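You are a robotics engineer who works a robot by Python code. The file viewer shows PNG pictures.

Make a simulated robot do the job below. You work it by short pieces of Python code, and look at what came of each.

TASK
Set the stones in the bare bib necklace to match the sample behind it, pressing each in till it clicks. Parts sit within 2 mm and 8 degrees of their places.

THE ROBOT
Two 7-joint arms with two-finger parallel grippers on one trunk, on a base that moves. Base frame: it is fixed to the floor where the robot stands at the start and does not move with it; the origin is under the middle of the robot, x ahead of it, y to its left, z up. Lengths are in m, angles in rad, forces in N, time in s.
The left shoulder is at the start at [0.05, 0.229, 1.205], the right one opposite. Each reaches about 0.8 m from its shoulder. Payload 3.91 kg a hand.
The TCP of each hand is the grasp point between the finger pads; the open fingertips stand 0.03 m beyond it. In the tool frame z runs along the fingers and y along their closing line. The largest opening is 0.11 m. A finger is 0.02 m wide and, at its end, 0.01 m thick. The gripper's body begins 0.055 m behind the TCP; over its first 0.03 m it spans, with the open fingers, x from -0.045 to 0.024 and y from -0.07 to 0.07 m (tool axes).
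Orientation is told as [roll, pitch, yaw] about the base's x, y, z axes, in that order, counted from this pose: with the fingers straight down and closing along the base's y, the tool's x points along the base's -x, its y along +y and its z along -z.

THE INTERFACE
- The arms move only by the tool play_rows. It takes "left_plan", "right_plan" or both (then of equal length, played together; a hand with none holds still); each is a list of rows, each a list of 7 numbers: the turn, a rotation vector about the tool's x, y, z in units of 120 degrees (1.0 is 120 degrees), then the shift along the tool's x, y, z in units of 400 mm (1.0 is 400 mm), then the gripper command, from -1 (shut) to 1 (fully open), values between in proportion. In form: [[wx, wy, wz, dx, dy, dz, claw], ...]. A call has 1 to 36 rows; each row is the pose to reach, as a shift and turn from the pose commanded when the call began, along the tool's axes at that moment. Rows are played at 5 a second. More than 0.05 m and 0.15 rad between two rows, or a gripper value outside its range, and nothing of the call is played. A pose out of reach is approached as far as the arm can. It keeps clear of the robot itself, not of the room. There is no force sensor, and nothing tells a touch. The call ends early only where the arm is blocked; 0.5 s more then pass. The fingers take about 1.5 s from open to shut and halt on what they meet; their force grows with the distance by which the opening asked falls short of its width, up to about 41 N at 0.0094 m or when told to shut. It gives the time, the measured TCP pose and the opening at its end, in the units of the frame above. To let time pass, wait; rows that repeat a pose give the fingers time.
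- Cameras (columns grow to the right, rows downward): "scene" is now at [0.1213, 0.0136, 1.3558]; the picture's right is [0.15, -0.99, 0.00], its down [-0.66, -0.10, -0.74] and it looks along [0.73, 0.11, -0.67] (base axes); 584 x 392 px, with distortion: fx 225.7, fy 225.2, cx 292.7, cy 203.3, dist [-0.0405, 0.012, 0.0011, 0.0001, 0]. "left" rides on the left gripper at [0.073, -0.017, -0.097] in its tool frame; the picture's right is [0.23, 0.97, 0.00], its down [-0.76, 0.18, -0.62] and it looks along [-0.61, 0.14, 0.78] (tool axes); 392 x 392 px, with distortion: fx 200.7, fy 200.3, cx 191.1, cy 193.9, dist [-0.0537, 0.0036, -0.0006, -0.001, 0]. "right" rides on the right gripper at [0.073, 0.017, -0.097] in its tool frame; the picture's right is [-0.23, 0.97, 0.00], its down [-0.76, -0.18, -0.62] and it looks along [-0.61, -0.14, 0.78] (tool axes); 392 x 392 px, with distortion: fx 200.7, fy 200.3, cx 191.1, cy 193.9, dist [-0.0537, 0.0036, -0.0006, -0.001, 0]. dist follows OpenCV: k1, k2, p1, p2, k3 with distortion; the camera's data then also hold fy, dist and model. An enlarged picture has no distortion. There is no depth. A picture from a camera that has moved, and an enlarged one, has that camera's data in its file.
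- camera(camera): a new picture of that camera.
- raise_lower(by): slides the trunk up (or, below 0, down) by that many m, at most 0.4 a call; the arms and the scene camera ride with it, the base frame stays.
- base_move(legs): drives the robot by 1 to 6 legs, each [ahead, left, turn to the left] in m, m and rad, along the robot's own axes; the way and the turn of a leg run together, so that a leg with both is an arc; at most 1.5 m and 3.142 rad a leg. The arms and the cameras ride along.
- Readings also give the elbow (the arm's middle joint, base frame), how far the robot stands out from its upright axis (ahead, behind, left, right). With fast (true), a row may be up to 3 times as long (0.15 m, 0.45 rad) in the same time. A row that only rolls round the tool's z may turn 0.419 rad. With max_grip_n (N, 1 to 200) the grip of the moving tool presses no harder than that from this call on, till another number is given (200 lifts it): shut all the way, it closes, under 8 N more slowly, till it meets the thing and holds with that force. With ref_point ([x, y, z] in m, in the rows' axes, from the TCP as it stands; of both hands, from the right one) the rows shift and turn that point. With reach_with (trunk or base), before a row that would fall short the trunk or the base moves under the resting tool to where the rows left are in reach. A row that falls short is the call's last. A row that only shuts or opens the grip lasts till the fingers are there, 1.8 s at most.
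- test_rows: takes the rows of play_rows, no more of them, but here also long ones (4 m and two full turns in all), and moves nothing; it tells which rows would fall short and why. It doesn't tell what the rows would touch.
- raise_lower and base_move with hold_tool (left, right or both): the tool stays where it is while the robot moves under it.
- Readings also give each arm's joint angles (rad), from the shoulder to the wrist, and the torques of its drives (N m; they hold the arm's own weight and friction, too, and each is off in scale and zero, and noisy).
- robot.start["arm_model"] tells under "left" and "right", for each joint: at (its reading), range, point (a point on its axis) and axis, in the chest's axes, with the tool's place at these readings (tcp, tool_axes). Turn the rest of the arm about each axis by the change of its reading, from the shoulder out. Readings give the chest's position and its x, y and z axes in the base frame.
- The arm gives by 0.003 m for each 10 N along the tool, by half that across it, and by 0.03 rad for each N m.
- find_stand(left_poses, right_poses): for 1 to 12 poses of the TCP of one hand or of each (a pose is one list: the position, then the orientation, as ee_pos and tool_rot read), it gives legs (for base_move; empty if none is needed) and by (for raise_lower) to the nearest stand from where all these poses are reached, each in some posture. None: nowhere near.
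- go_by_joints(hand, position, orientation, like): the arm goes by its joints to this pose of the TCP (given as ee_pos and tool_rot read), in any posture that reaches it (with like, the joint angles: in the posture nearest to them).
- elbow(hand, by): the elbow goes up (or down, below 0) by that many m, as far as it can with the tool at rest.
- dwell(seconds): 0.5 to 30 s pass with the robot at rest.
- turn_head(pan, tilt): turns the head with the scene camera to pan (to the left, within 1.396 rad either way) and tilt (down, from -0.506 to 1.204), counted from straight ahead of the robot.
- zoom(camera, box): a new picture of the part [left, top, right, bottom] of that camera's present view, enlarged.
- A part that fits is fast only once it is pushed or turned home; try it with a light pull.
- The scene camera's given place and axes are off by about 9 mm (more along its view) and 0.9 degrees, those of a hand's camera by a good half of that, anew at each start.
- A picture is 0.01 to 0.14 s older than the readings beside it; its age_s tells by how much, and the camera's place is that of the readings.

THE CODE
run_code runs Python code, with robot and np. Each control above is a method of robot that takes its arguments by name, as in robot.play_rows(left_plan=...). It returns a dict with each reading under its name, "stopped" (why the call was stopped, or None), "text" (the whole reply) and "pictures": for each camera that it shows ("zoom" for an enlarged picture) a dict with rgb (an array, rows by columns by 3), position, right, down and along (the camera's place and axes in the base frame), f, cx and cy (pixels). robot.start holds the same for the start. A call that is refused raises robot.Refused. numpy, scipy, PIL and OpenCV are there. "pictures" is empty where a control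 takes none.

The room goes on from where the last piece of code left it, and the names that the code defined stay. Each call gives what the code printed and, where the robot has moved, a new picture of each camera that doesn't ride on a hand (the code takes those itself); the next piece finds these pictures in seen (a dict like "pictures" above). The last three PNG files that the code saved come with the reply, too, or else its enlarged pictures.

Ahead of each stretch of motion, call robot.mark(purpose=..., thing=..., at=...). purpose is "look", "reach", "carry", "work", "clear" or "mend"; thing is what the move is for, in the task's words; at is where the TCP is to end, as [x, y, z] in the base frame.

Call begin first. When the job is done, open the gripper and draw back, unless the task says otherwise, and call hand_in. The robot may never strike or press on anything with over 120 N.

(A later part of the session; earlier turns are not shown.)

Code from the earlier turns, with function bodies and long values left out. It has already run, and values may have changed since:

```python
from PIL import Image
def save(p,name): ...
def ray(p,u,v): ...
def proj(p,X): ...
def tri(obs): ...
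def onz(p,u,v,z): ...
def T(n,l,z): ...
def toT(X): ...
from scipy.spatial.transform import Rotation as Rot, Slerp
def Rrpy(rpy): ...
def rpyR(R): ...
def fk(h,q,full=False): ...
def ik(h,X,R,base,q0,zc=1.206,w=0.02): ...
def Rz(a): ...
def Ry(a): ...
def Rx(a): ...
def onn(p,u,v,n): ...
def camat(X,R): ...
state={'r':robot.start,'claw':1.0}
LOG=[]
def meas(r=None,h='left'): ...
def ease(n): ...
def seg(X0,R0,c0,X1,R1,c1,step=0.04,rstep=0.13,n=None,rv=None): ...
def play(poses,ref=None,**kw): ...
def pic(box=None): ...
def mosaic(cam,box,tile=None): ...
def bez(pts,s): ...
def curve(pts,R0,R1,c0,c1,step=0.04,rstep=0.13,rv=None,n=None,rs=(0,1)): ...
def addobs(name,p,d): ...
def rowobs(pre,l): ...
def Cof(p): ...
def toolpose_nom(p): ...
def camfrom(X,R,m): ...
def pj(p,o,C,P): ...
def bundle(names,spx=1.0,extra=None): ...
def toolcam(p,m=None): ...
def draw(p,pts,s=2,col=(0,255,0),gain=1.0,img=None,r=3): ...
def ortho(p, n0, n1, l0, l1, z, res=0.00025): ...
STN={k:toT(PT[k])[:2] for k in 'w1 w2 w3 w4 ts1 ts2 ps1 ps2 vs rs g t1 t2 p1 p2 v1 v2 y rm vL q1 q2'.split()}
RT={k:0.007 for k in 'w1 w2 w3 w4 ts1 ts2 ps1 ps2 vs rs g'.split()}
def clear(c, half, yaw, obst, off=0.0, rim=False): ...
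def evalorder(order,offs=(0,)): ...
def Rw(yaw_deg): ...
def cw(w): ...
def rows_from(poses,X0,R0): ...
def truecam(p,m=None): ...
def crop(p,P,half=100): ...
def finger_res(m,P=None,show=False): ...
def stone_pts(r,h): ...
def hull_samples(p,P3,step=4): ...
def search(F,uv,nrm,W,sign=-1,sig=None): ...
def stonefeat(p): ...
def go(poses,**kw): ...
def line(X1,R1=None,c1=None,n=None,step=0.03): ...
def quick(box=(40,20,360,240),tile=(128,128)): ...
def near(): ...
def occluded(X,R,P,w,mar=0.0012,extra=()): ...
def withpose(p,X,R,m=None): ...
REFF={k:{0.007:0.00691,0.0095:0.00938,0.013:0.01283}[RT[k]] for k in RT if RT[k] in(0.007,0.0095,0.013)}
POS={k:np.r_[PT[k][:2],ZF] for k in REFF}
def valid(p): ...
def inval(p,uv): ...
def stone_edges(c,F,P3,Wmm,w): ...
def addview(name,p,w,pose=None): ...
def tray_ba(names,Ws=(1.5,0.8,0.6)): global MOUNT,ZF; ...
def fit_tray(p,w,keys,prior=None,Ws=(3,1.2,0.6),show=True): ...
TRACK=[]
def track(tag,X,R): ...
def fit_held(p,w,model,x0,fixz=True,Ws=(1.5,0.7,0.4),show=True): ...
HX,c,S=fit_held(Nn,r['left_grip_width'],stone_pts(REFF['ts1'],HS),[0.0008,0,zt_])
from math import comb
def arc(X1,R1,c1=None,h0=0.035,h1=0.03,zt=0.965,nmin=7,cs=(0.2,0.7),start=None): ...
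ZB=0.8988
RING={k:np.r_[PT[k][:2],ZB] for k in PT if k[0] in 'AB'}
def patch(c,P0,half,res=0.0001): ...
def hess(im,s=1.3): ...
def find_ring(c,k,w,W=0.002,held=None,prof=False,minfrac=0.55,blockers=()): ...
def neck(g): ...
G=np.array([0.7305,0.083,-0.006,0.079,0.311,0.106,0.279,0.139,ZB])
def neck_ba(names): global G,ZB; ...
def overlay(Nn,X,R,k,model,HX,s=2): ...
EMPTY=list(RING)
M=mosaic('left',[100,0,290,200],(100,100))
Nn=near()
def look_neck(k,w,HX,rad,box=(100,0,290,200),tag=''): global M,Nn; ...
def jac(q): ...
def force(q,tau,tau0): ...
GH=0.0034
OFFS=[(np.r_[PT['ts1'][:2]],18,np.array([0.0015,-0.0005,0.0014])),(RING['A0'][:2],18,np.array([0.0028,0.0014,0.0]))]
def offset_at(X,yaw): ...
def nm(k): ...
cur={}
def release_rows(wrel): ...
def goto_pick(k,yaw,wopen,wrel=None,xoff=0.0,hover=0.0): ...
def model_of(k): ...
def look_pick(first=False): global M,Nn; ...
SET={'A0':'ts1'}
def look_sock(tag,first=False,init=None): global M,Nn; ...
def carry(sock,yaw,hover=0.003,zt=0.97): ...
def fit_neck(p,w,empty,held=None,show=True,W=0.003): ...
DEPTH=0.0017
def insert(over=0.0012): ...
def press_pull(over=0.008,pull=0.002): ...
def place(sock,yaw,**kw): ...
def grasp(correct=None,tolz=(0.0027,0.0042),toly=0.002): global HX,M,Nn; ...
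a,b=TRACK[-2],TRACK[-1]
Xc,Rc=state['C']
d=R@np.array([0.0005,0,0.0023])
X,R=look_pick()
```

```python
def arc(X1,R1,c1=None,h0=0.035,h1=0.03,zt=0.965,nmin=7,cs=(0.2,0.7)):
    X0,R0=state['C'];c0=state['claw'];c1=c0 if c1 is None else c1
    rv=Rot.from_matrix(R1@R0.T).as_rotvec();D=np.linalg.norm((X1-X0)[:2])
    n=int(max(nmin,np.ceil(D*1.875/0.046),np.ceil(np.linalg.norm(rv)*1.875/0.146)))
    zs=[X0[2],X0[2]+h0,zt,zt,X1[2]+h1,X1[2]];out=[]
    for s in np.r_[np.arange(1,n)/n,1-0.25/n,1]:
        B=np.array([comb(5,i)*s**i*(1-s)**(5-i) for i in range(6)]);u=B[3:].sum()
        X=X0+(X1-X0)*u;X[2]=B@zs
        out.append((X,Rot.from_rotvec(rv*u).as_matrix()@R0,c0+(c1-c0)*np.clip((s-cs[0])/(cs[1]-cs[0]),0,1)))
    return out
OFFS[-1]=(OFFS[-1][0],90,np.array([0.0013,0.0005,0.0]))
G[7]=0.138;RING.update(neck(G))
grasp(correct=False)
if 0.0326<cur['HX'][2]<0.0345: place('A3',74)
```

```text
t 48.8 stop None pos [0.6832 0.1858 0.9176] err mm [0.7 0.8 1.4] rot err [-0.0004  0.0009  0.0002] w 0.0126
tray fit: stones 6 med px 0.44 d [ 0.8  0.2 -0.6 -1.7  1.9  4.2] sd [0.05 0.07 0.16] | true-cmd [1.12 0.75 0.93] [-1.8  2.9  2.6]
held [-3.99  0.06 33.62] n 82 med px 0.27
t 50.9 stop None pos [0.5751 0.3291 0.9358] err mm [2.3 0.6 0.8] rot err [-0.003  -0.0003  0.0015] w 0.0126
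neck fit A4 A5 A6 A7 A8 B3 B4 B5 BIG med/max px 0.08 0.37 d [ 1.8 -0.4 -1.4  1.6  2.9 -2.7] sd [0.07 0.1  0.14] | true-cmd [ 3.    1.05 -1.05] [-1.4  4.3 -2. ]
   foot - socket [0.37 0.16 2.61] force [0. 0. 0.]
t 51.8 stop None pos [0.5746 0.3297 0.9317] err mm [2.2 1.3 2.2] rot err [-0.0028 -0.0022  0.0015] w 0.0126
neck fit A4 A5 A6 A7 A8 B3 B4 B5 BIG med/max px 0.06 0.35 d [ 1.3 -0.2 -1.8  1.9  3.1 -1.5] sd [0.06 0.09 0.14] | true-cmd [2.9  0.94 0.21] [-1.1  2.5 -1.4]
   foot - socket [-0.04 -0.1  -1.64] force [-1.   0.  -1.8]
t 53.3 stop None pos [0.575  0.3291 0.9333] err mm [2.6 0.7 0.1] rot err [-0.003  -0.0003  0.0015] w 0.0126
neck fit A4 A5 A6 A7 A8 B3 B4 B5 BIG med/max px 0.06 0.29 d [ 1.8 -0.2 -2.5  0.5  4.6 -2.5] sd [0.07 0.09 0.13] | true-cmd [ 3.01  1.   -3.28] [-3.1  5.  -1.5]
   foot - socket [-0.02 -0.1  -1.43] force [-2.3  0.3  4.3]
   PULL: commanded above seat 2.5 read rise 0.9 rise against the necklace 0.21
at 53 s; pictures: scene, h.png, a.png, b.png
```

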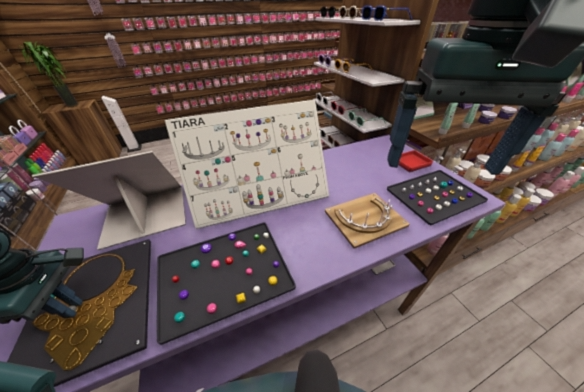

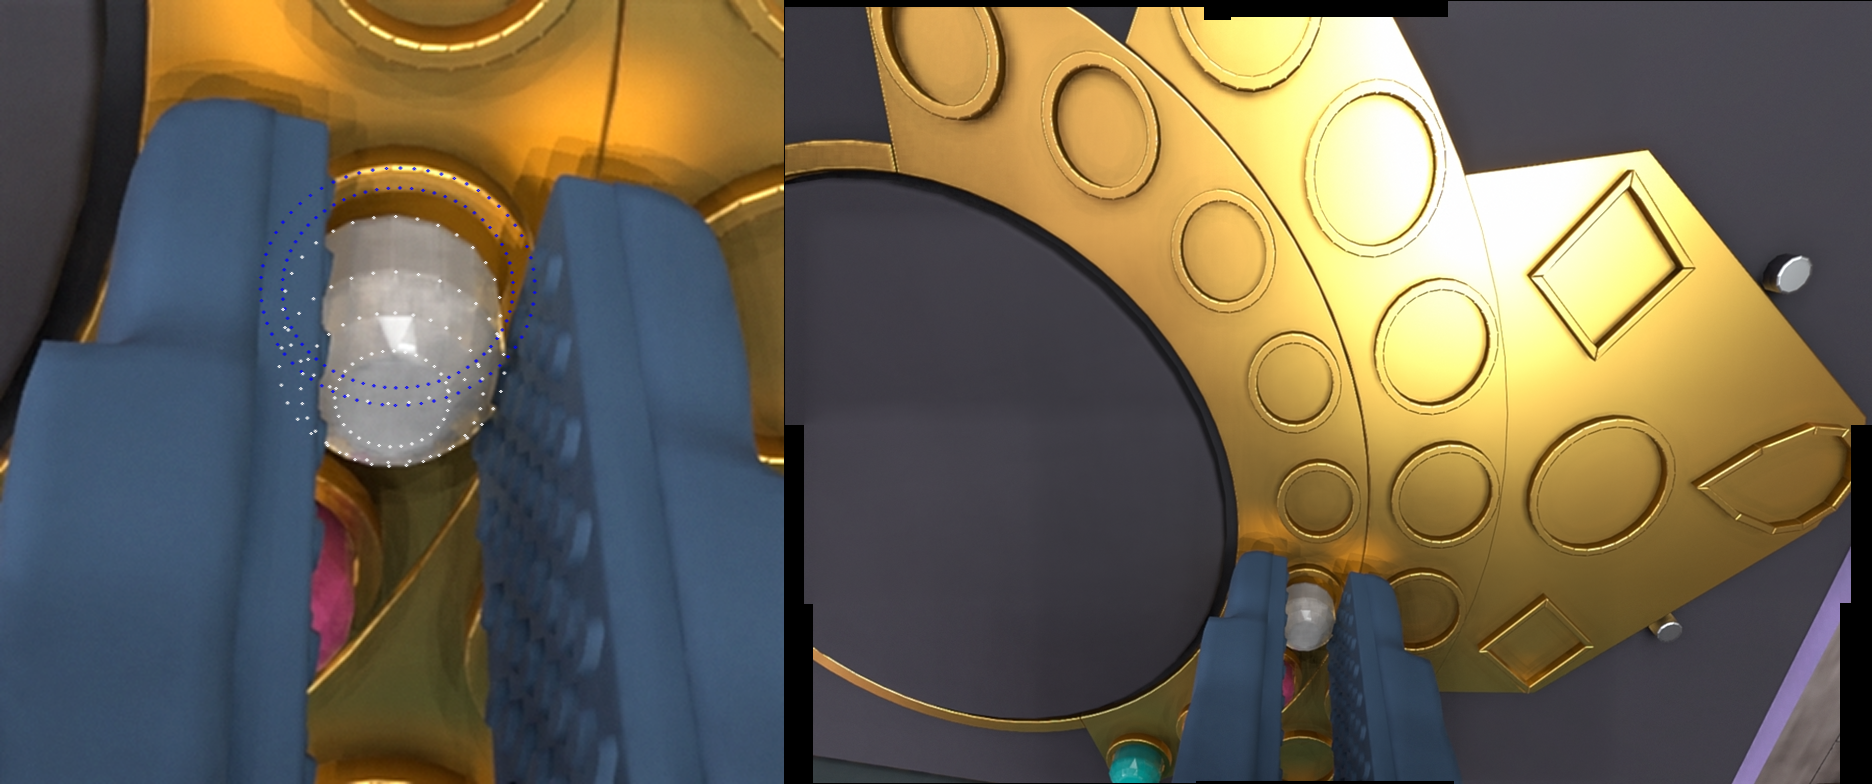

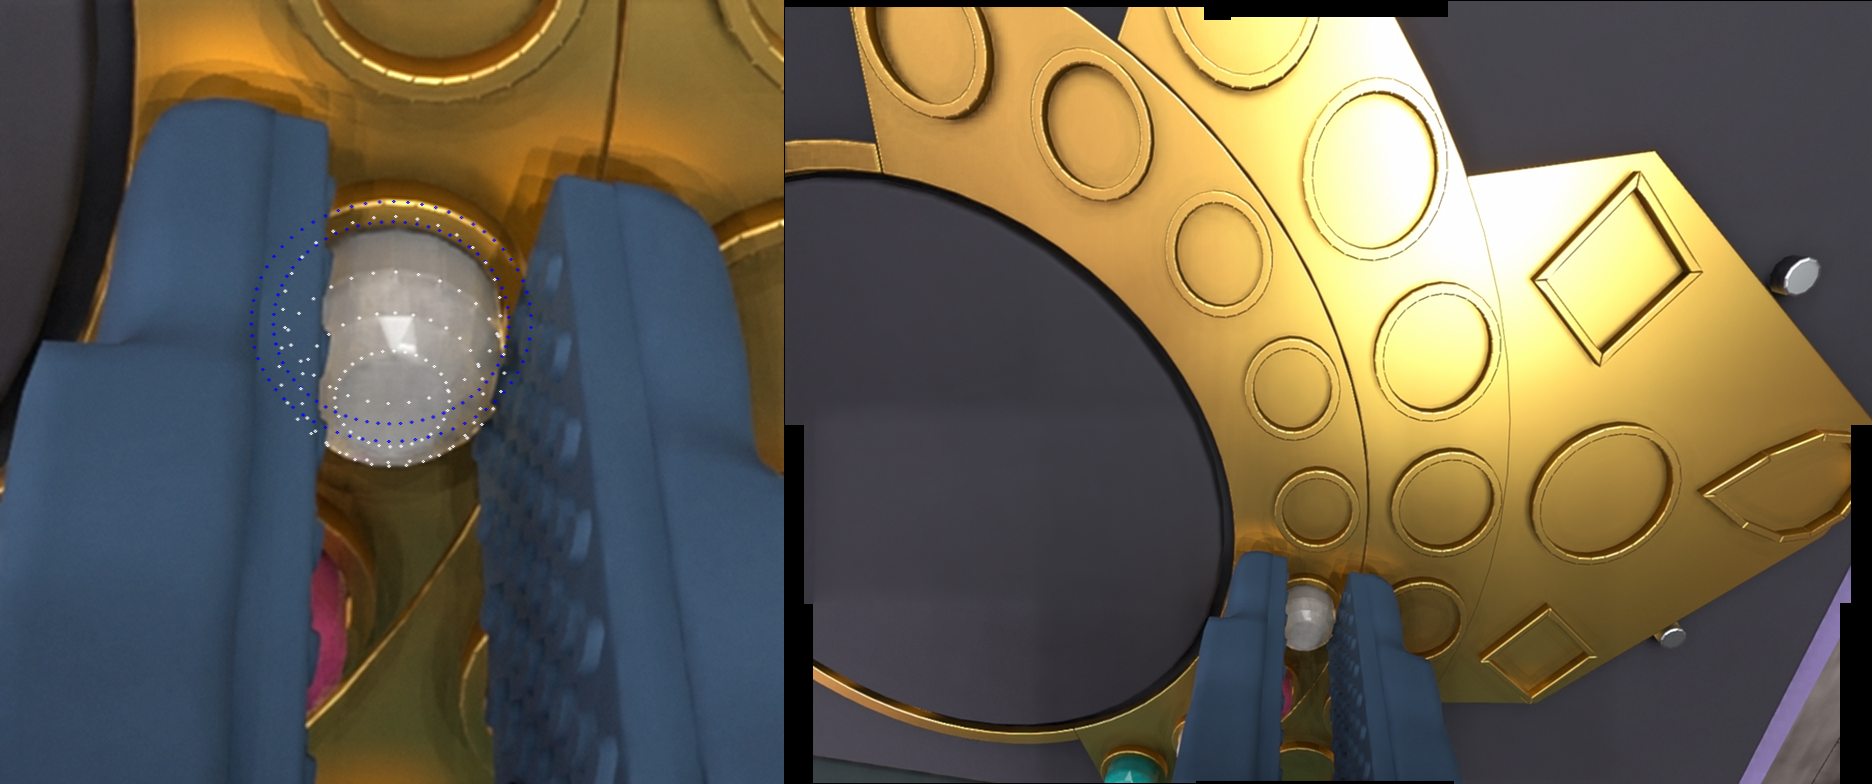

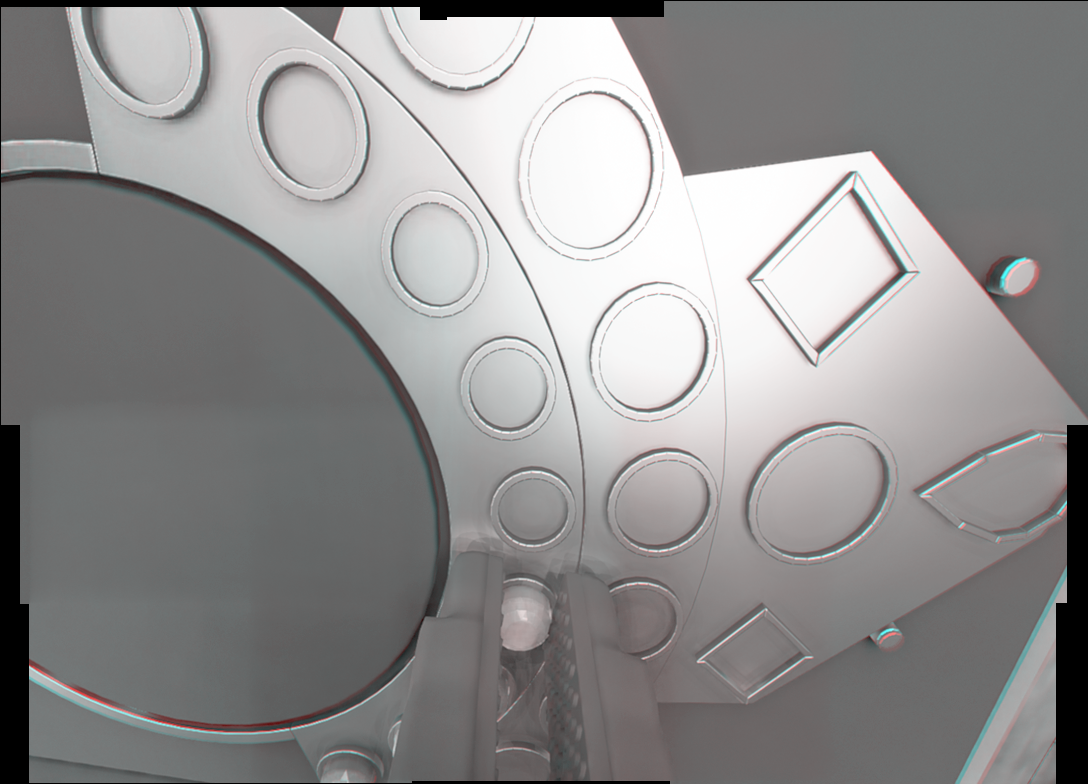

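```python
MQ=mosaic('left',[190,0,392,222]);Xq,Rq,o=fit_neck(MQ,0.0126,EMPTY,held=(cur['HX'],0.007));CQ=withpose(MQ,Xq,Rq)
def arc(X1,R1,c1=None,h0=0.035,h1=0.03,zt=0.965,nmin=7,cs=(0.2,0.7)):
    X0,R0=state['C'];c0=state['claw'];c1=c0 if c1 is None else c1
    rv=Rot.from_matrix(R1@R0.T).as_rotvec();D=np.linalg.norm((X1-X0)[:2])
    n=int(max(nmin,np.ceil(D*1.875/0.046),np.ceil(np.linalg.norm(rv)*1.6/0.146)))
    zs=[X0[2],X0[2]+h0,zt,zt,X1[2]+h1,X1[2]];out=[]
    for s in np.r_[np.arange(1,n)/n,1-0.25/n,1]:
        B=np.array([comb(5,i)*s**i*(1-s)**(5-i) for i in range(6)]);u=B[3:].sum()
        X=X0+(X1-X0)*u;X[2]=B@zs;a=np.clip((s-0.1)/0.78,0,1);a=0.55*a+0.45*a*a*(3-2*a)
        out.append((X,Rot.from_rotvec(rv*a).as_matrix()@R0,c0+(c1-c0)*np.clip((s-cs[0])/(cs[1]-cs[0]),0,1)))
    return out
def adjust(toly=0.002,tolx=0.0018,tolz=(0.0027,0.0042)):
    """small correction at the stone, checked by a picture before the fingers close"""
    for i in range(2):
        f_=cur['foot'];X,R=cur['pose'];Xc,Rc=state['C'];d=f_-np.array([cur['xoff'],0,0.03+GH])
        if tolz[0]<f_[2]-0.03<tolz[1] and abs(d[1])<toly and abs(d[0])<tolx: return True
        if np.abs(d[:2]).max()>0.0045: return False
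        D=R@d
        if i==0 and D[2]<-0.0015: D[2]+=np.clip(0.6*((X-Xc)[2]-0.0008),-0.0012,0)
        robot.mark(purpose='reach',thing=cur['name'],at=(X+R@d).tolist())
        go(line(Xc+D,n=1 if np.linalg.norm(d)<0.003 else 2));look_pick()
    f_=cur['foot'];return tolz[0]-0.0003<f_[2]-0.03<tolz[1]+0.0003
def pick(k,yaw,wopen,wrel,xoff=0.0,hover=0.0,**kw):
    goto_pick(k,yaw,wopen,wrel=wrel,xoff=xoff,hover=hover)
    if adjust(**kw): grasp(correct=False);return True
    print('NOT LINED UP');return False
pick('ts2',-8,0.022,0.022)
Image.fromarray(ortho(CQ,0.535,0.625,0.02,0.15,ZB,0.0001)).save('q.png')
```

```text
neck fit A4 B3 B4 B5 BIG med/max px 0.13 0.31 d [ 1.8 -0.2 -2.4 -1.   3.7 -2. ] sd [0.08 0.09 0.14] | true-cmd [ 3.01  1.04 -3.25] [-4.5  4.2 -1. ]
t 54.0 stop None pos [0.5727 0.3305 0.9303] err mm [ 0.3  2.1 -0.2] rot err [-0.003  -0.0003  0.0015] w 0.0224
t 57.9 stop None pos [ 0.7046 -0.0113  0.9186] err mm [1.1 0.8 1.8] rot err [-0.0026 -0.0067  0.0016] w 0.0224
tray fit: stones 12 med px 0.32 d [ 0.2 -1.1 -0.5  1.2  0.6 -1.1] sd [0.04 0.04 0.04] | true-cmd [0.8  0.56 0.99] [-0.2 -5.7  0. ]
   foot in tool frame [ 0.06 -0.34 34.32]
t 58.2 stop None pos [ 0.7051 -0.0114  0.9165] err mm [1.6 1.1 0.6] rot err [-0.0026 -0.0067  0.0016] w 0.0224
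tray fit: stones 12 med px 0.32 d [-0.4 -0.6 -0.3  1.1  0.4  0.5] sd [0.03 0.03 0.04] | true-cmd [0.84 0.96 0.94] [-0.5 -5.5  0.4]
   foot in tool frame [ 0.12 -0.38 33.35]
t 58.8 stop None pos [ 0.7052 -0.0115  0.9165] err mm [1.7 1.  0.6] rot err [-0.0026 -0.0067  0.0016] w 0.0126
tray fit: stones 10 med px 0.3 d [-0.5 -0.5 -0.3  0.8  0.3  0.3] sd [0.04 0.04 0.04] | true-cmd [0.86 0.94 0.91] [-0.8 -5.7  0.2]
held [ 0.18  0.02 33.33] n 91 med px 0.59
at 59 s; pictures: scene, a.png, g.png, q.png
```

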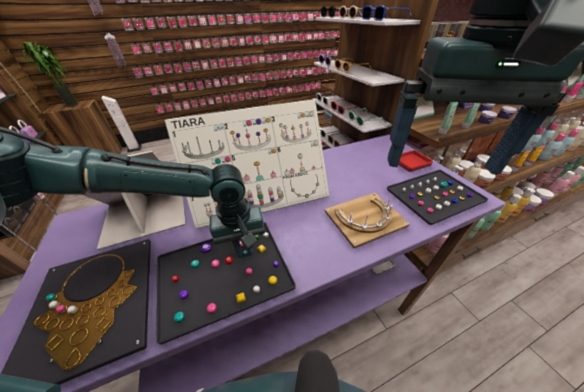

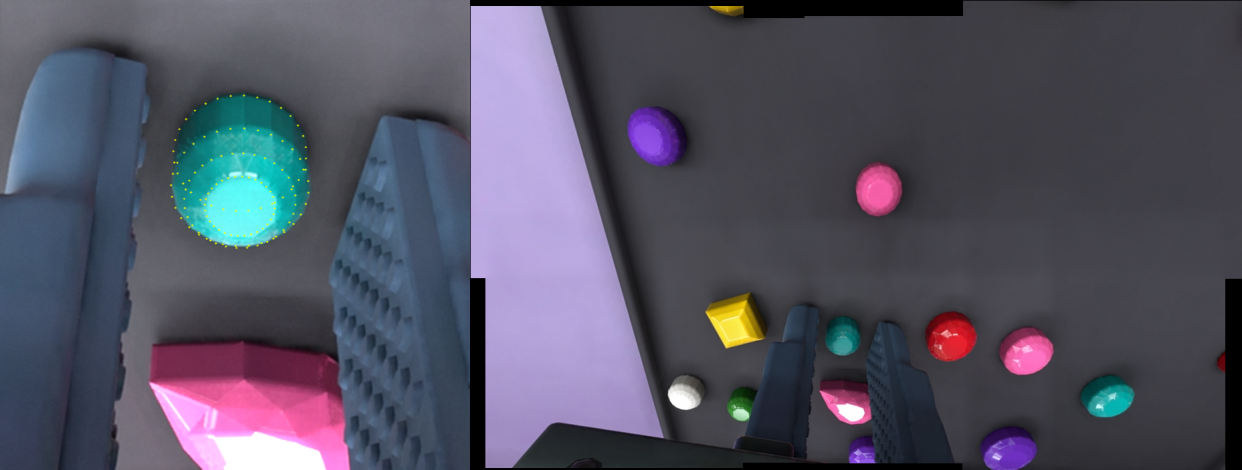

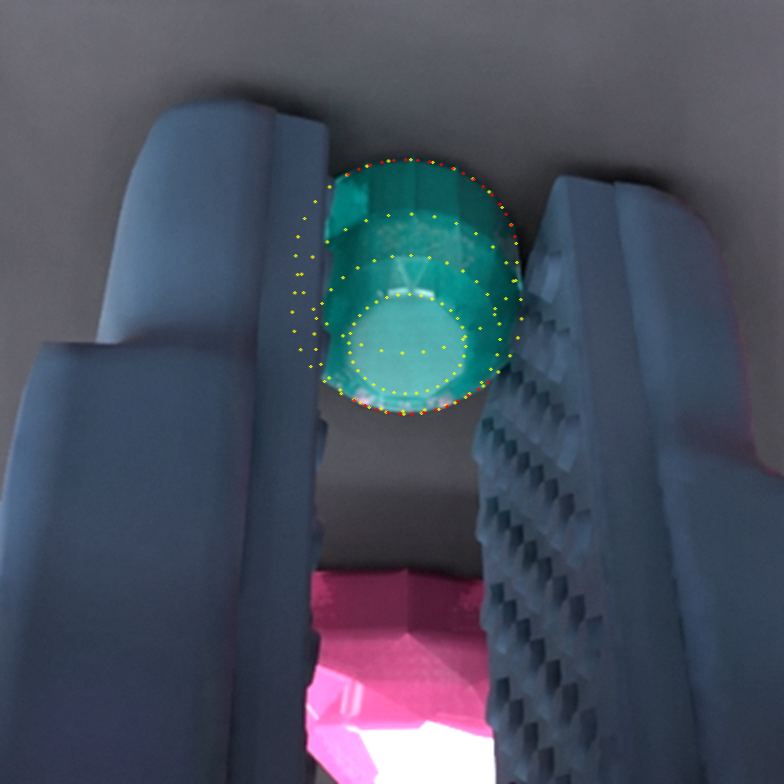

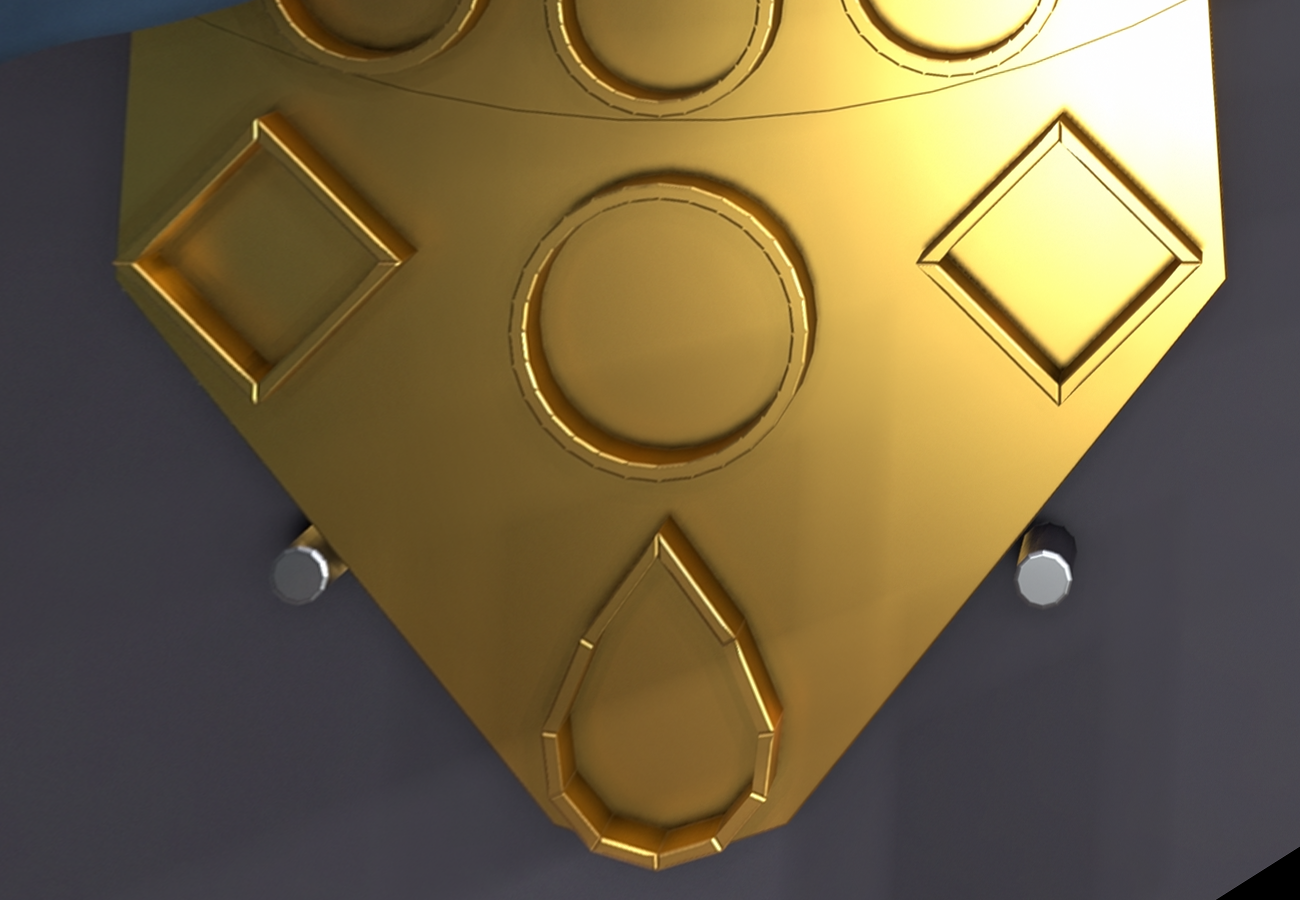

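```python
def place(sock,yaw,**kw):
    carry(sock,yaw,**kw);e=cur['e']
    if np.linalg.norm(e[:2])<0.0022 and e[2]>0.001: finish()
    else: print('LARGE OFFSET')
def finish():
    insert();e=cur['e']
    if e[2]<-0.0012 and np.linalg.norm(e[:2])<0.0006: press_pull(pull=0.0025)
    else: print('NOT IN THE SOCKET')
place('A8',-16)
```

```text
t 61.7 stop None pos [0.656  0.2601 0.9324] err mm [ 1.6  1.7 -1.9] rot err [ 0.0002 -0.003   0.0013] w 0.0126
neck fit A4 A5 A6 A7 B3 B4 B5 B6 med/max px 0.1 0.93 d [ 0.6 -0.8 -0.6  1.8 -1.4 -1.8] sd [0.09 0.09 0.2 ] | true-cmd [ 1.77  0.75 -1.99] [ 3.3 -3.4 -0.1]
   foot - socket [-0.19  0.39  1.25] force [0. 0. 0.]
t 62.8 stop None pos [0.656  0.2585 0.9305] err mm [1.4 0.5 0.4] rot err [ 0.0002 -0.003   0.0013] w 0.0126
neck fit A4 A5 A6 A7 B3 B4 B5 B6 med/max px 0.09 0.76 d [ 0.5 -0.1 -0.8  2.  -1.1 -1.5] sd [0.08 0.09 0.2 ] | true-cmd [ 1.72  0.62 -0.53] [ 2.9 -4.3 -0.4]
   foot - socket [-0.03 -0.15 -1.44] force [0.1 0.5 0.1]
t 64.3 stop None pos [0.6566 0.2596 0.9348] err mm [2.  1.6 1. ] rot err [-0.0007 -0.0031  0.0013] w 0.0126
neck fit A4 A5 A6 A7 B3 B4 B5 B6 med/max px 0.15 0.35 d [ 0.8 -1.6 -4.9 11.9 14.4 -3.2] sd [0.13 0.12 0.26] | true-cmd [ 2.19  0.2  -3.68] [11.5 10.2 -1.7]
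   foot - socket [-0.03 -0.28 -0.88] force [-1.5  0.2  3.4]
   PULL: commanded above seat 2.5 read rise 4.6 rise against the necklace 0.56
at 64 s; pictures: scene, a.png, b.png
```

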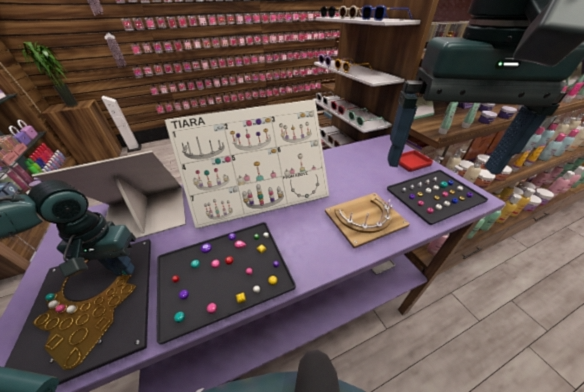

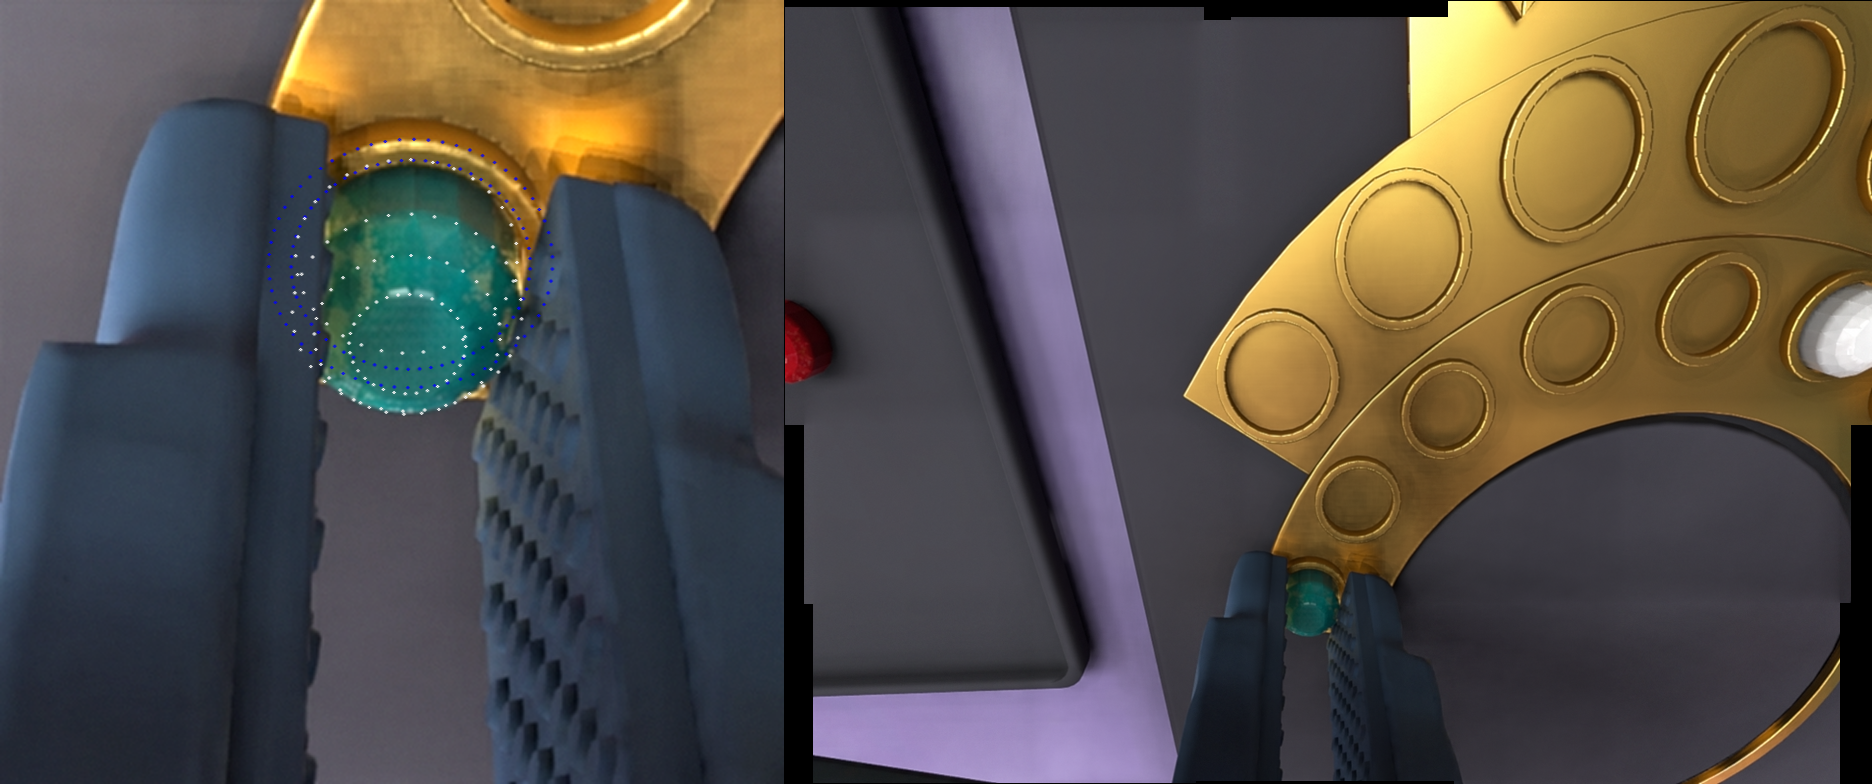

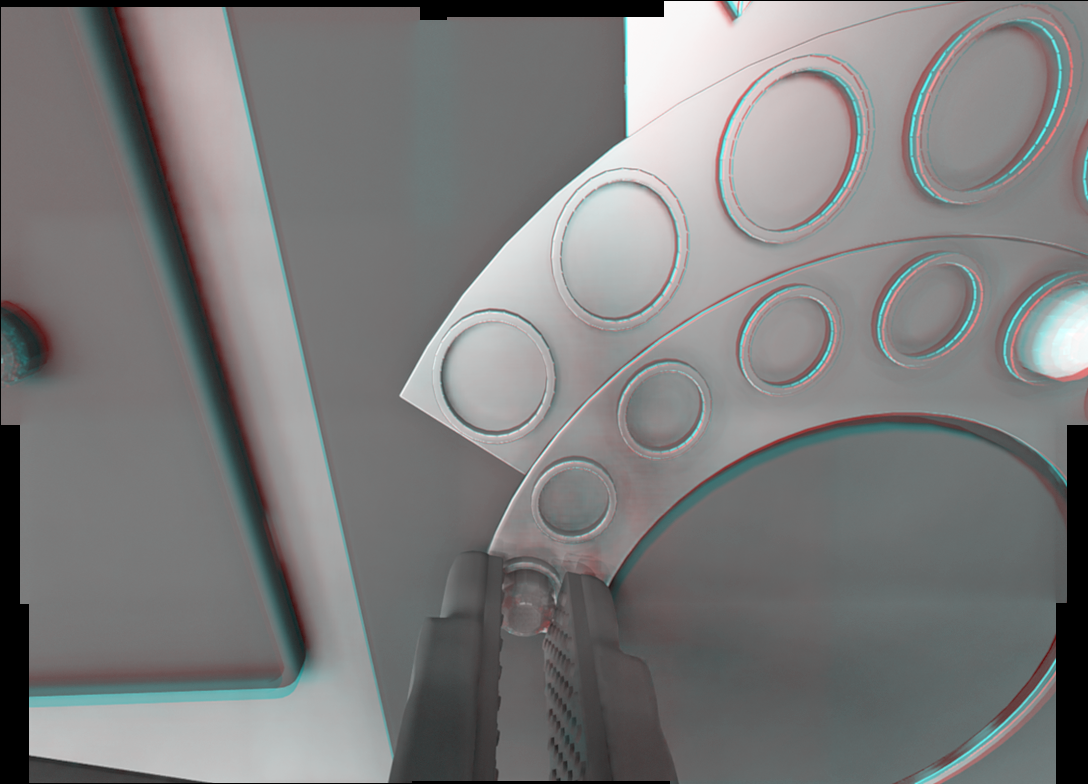

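```python
def insert(over=0.0012):
    e=cur['e'];Xc,Rc=state['C'];Xa=Xc-np.r_[e[:2],0];oz=cur['pose'][0][2]-Xc[2]
    zc=Xc[2]-e[2]-DEPTH+oz-np.clip(oz,-0.0008,0.0002);cur['zseat']=zc
    robot.mark(purpose='work',thing=cur['name']+' into its socket',at=(cur['pose'][0]-e-[0,0,DEPTH]).tolist())
    z1=min(Xc[2],zc+DEPTH+0.0018)
    go([(np.r_[Xa[:2],z],Rc,-1) for z in (z1,zc+DEPTH-0.0002,zc-over)]);return look_sock('touch')
def finish():
    insert();e=cur['e']
    if e[2]<-0.0012 and np.linalg.norm(e[:2])<0.0006: press_pull(pull=0.002)
    else: print('NOT IN THE SOCKET')
def release_rows(wrel):
    Xc,Rc=state['C'];Xr=np.r_[Xc[:2],cur['zrest']]
    return [(Xr,Rc,-1),(Xr,Rc,-1),(Xr,Rc,cw(wrel))] if Xc[2]-Xr[2]>0.003 else [(Xr,Rc,-1),(Xr,Rc,cw(wrel))]
OFFS[-1]=(OFFS[-1][0],OFFS[-1][1],np.array([0.0018,0.0007,-0.001]))
cur['zrest']=cur['zseat']-0.0013
STN.update({k:toT(POS[k])[:2] for k in POS})
def tray_table(k,half=None,offs=(0,)):
    left=[j for j in STN if j!=k and j not in SET.values()]
    ob=[(STN[j],RT[j]) for j in left]
    for off in offs:
        c=np.array([clear(STN[k],half or RT[k]+0.004,y_,ob,off,rim=True) for y_ in np.radians(np.arange(-100,60,10))])
        print(k,off,dict(zip(range(-100,60,10),(c*1000).round(0).astype(int).tolist())))
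for k in ('w3','ps2','vs'): tray_table(k)
tray_table('w4',offs=(0.003,0.004))
```

```text
w3 0 {-100: 5, -90: 6, -80: 5, -70: 4, -60: 4, -50: 4, -40: 6, -30: 3, -20: 2, -10: 2, 0: 4, 10: 4, 20: 3, 30: 2, 40: 2, 50: 4}
ps2 0 {-100: 20, -90: 20, -80: 20, -70: 20, -60: 20, -50: 20, -40: 20, -30: 20, -20: 20, -10: 20, 0: 20, 10: 20, 20: 20, 30: 20, 40: 20, 50: 20}
vs 0 {-100: 3, -90: 7, -80: 3, -70: 0, -60: -2, -50: -4, -40: -6, -30: -7, -20: -6, -10: -6, 0: -4, 10: -6, 20: -6, 30: -7, 40: -6, 50: -4}
w4 0.003 {-100: -1, -90: 3, -80: -1, -70: -4, -60: -7, -50: -9, -40: -11, -30: -12, -20: -13, -10: -12, 0: -11, 10: -13, 20: -15, 30: -15, 40: -15, 50: -14}
w4 0.004 {-100: 0, -90: 4, -80: 0, -70: -3, -60: -6, -50: -9, -40: -10, -30: -12, -20: -12, -10: -12, 0: -11, 10: -14, 20: -15, 30: -16, 40: -16, 50: -15}
at 64 s; pictures: none, as the robot has not moved
```

```python
if pick('w3',-40,0.022,0.022) and 0.0325<cur['HX'][2]<0.0346: place('A7',-38)
```

```text
t 65.4 stop None pos [0.6555 0.2589 0.931 ] err mm [0.9 0.9 1. ] rot err [-0.      0.      0.0023] w 0.0226
t 68.6 stop None pos [ 0.6069 -0.0458  0.9184] err mm [1.8 0.4 2. ] rot err [0.     0.     0.0011] w 0.0226
tray fit: stones 6 med px 0.32 d [-0.6 -0.  -1.1  0.9 -1.7  0.5] sd [0.07 0.06 0.1 ] | true-cmd [1.6  0.94 0.82] [ 0.7 -3.4  2.2]
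   foot in tool frame [ 0.57 -0.8  33.75]
t 69.5 stop None pos [ 0.6069 -0.0458  0.9184] err mm [1.8 0.4 2. ] rot err [0.     0.     0.0011] w 0.0121
tray fit: stones 5 med px 0.3 d [-0.6  0.  -1.1  1.  -2.1  0.2] sd [0.08 0.09 0.09] | true-cmd [1.57 0.99 0.76] [ 0.8 -3.7  2. ]
held [ 0.67  0.19 33.69] n 85 med px 0.28
t 72.7 stop None pos [0.6314 0.2607 0.9361] err mm [0.7 0.1 0.8] rot err [-0.0018 -0.0026  0.0012] w 0.012
neck fit A4 A5 A6 B2 B3 B4 B5 B6 med/max px 0.21 0.5 d [-0.3 -0.2 -0.8  0.6 -0.7 -2.9] sd [0.1  0.09 0.15] | true-cmd [ 0.65  0.76 -0.58] [-0.6 -4.5 -3. ]
   foot - socket [-1.05  0.06  3.29] force [0. 0. 0.]
t 73.6 stop None pos [0.6308 0.2622 0.9311] err mm [-1.   1.7  2. ] rot err [-0.0024 -0.0045 -0.0008] w 0.0121
neck fit A4 A5 A6 B2 B3 B4 B5 B6 med/max px 0.19 0.38 d [ 1.  -0.9 -0.8  0.2 -0.7  2.2] sd [0.09 0.08 0.14] | true-cmd [0.42 1.07 0.76] [-1.  -6.   1.4]
   foot - socket [-0.18  0.3  -1.57] force [-0.4 -0.4 -1.2]
t 75.4 stop None pos [0.6319 0.2604 0.9311] err mm [ 0.1 -0.1 -1.2] rot err [-0.0024 -0.0045 -0.0008] w 0.012
neck fit A4 A5 A6 B2 B3 B4 B5 B6 med/max px 0.2 0.48 d [ 0.8  1.1 -1.2  3.4  1.8  6. ] sd [0.1  0.09 0.15] | true-cmd [ 0.64  1.08 -2.49] [ 1.8 -2.7  3.9]
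   foot - socket [-0.07  0.4  -1.62] force [-1.7  1.6  5.4]
   PULL: commanded above seat 2.0 read rise 0.3 rise against the necklace -0.05
at 75 s; pictures: scene, g.png, a.png, b.png
```

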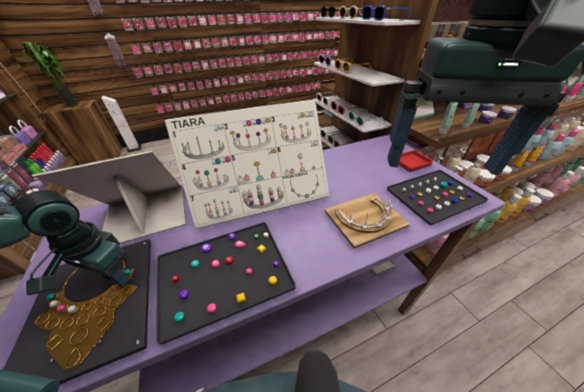

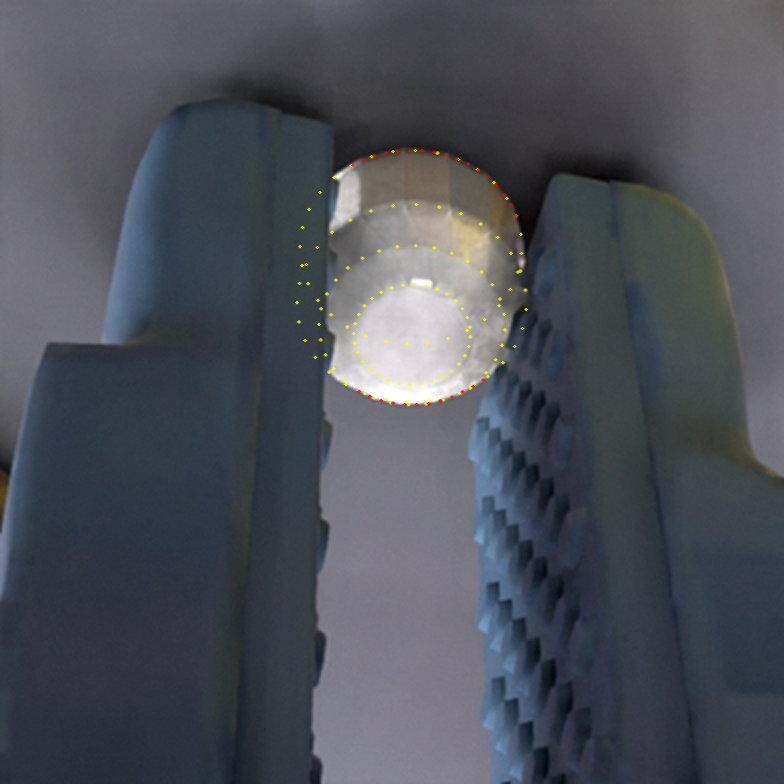

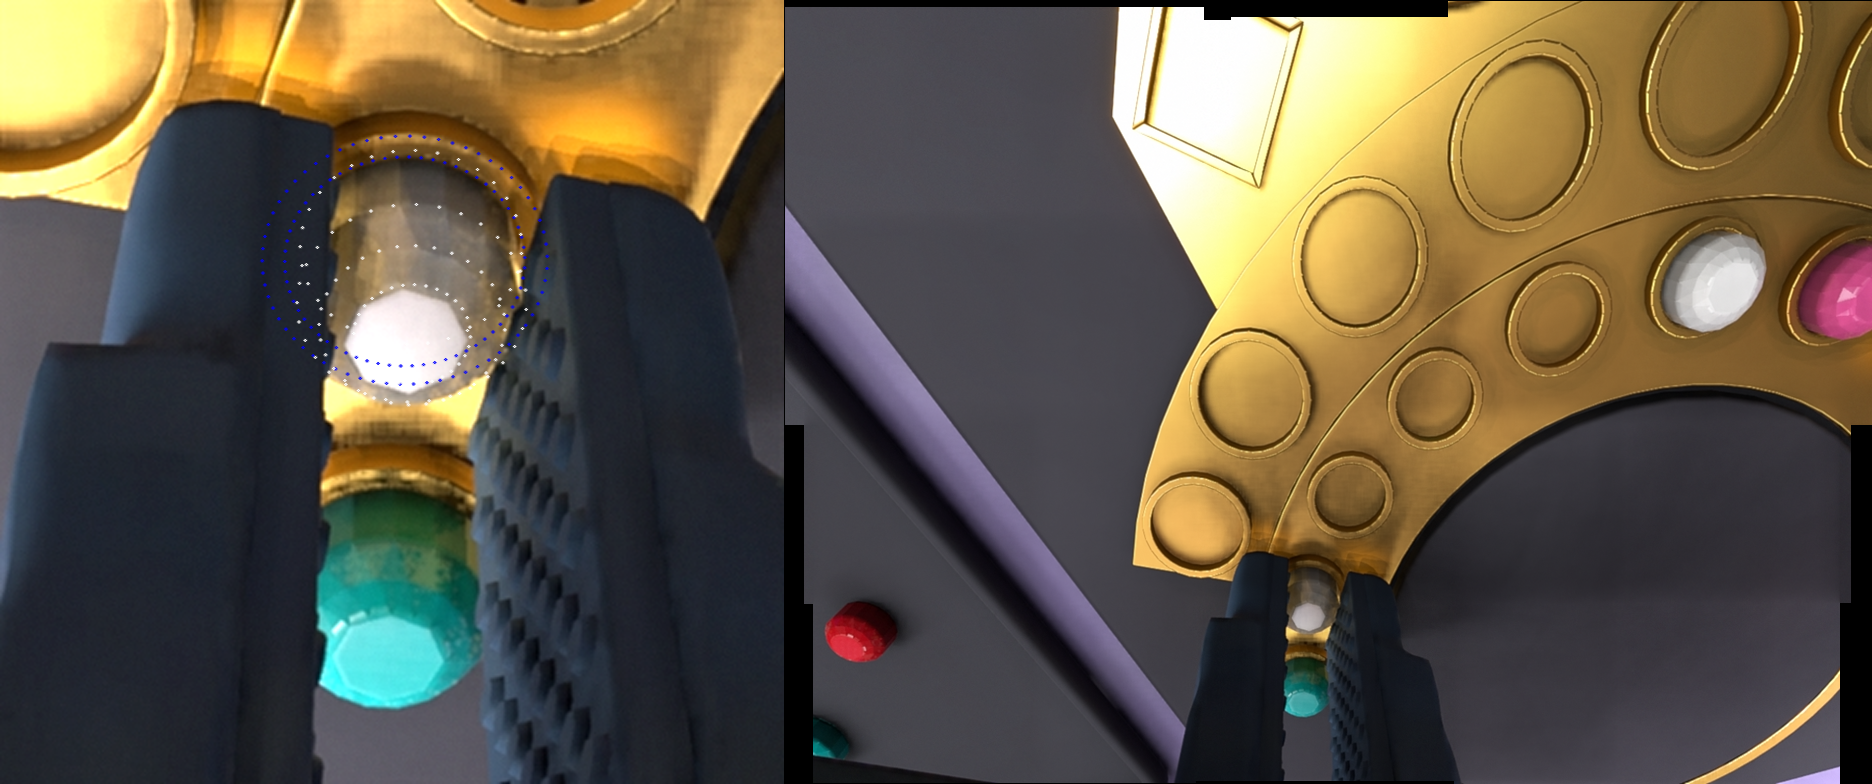

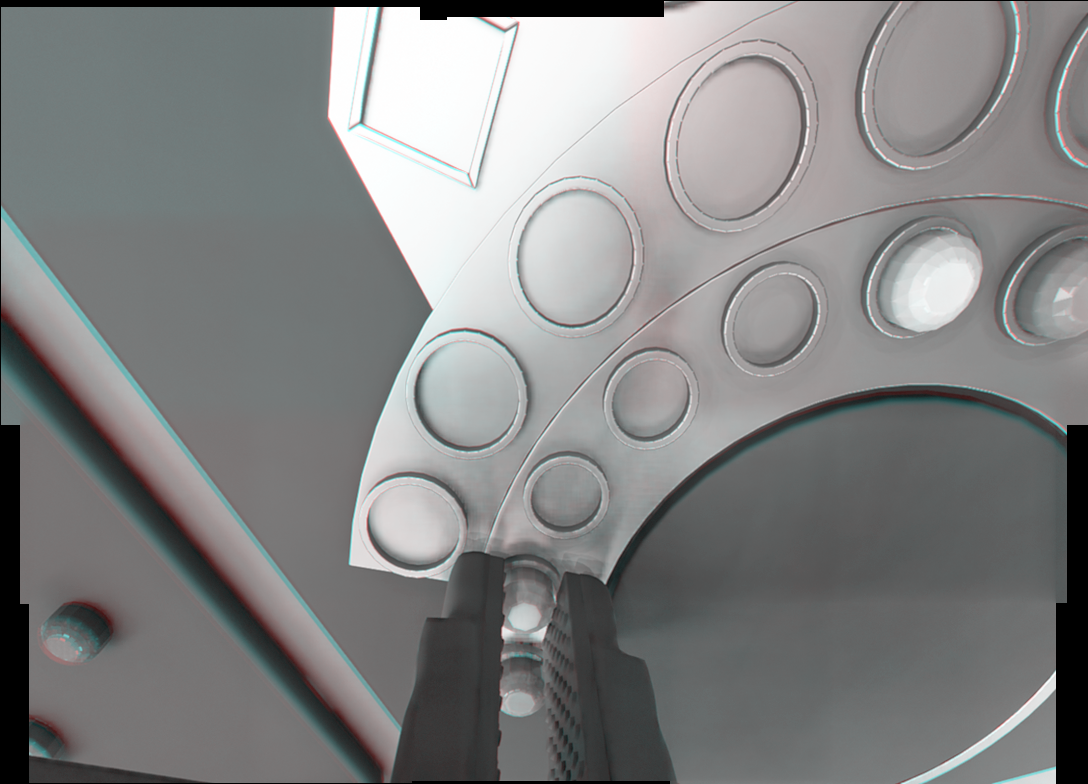

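```python
def finish():
    insert();e=cur['e']
    if e[2]<-0.0012 and np.linalg.norm(e[:2])<0.0006: press_pull(pull=0.0024)
    else: print('NOT IN THE SOCKET')
if pick('ps2',-50,0.022,0.022) and 0.0325<cur['HX'][2]<0.0346: place('A6',-55)
```

```text
t 76.1 stop None pos [0.6326 0.261  0.93  ] err mm [ 0.8  0.5 -0.1] rot err [-0.0024 -0.0045  0.0012] w 0.0225
t 79.0 stop None pos [ 0.6525 -0.026   0.9182] err mm [ 1.7 -0.   2.1] rot err [-0.0055 -0.0038  0.0027] w 0.0225
tray fit: stones 9 med px 0.3 d [-0.3  0.2 -0.6  3.  -0.5  0.7] sd [0.04 0.05 0.05] | true-cmd [1.87 0.9  1.46] [-2.9 -4.5  4.2]
   foot in tool frame [ 0.57 -0.35 34.1 ]
t 79.8 stop None pos [ 0.6527 -0.0255  0.9184] err mm [1.9 0.5 2.3] rot err [-0.0055 -0.0038  0.0027] w 0.0125
tray fit: stones 8 med px 0.3 d [ 0.1  0.8 -0.9  2.3 -0.8  1.5] sd [0.05 0.05 0.05] | true-cmd [1.97 1.42 1.61] [-2.6 -4.8  4.4]
held [ 0.34  0.08 34.25] n 90 med px 0.24
t 82.9 stop None pos [0.6114 0.272  0.936 ] err mm [2.3 1.3 0.5] rot err [-0.0017 -0.0061  0.0049] w 0.0125
neck fit A4 A5 B1 B2 B3 B4 B5 B6 BIG med/max px 0.2 0.42 d [ 0.1  1.2 -0.8 -1.4 -0.7  5.7] sd [0.1  0.09 0.12] | true-cmd [ 2.51  2.39 -0.75] [-3.6 -6.8 11.1]
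   foot - socket [1.78 1.53 2.85] force [0. 0. 0.]
LARGE OFFSET
at 83 s; pictures: scene, g.png, a.png
```

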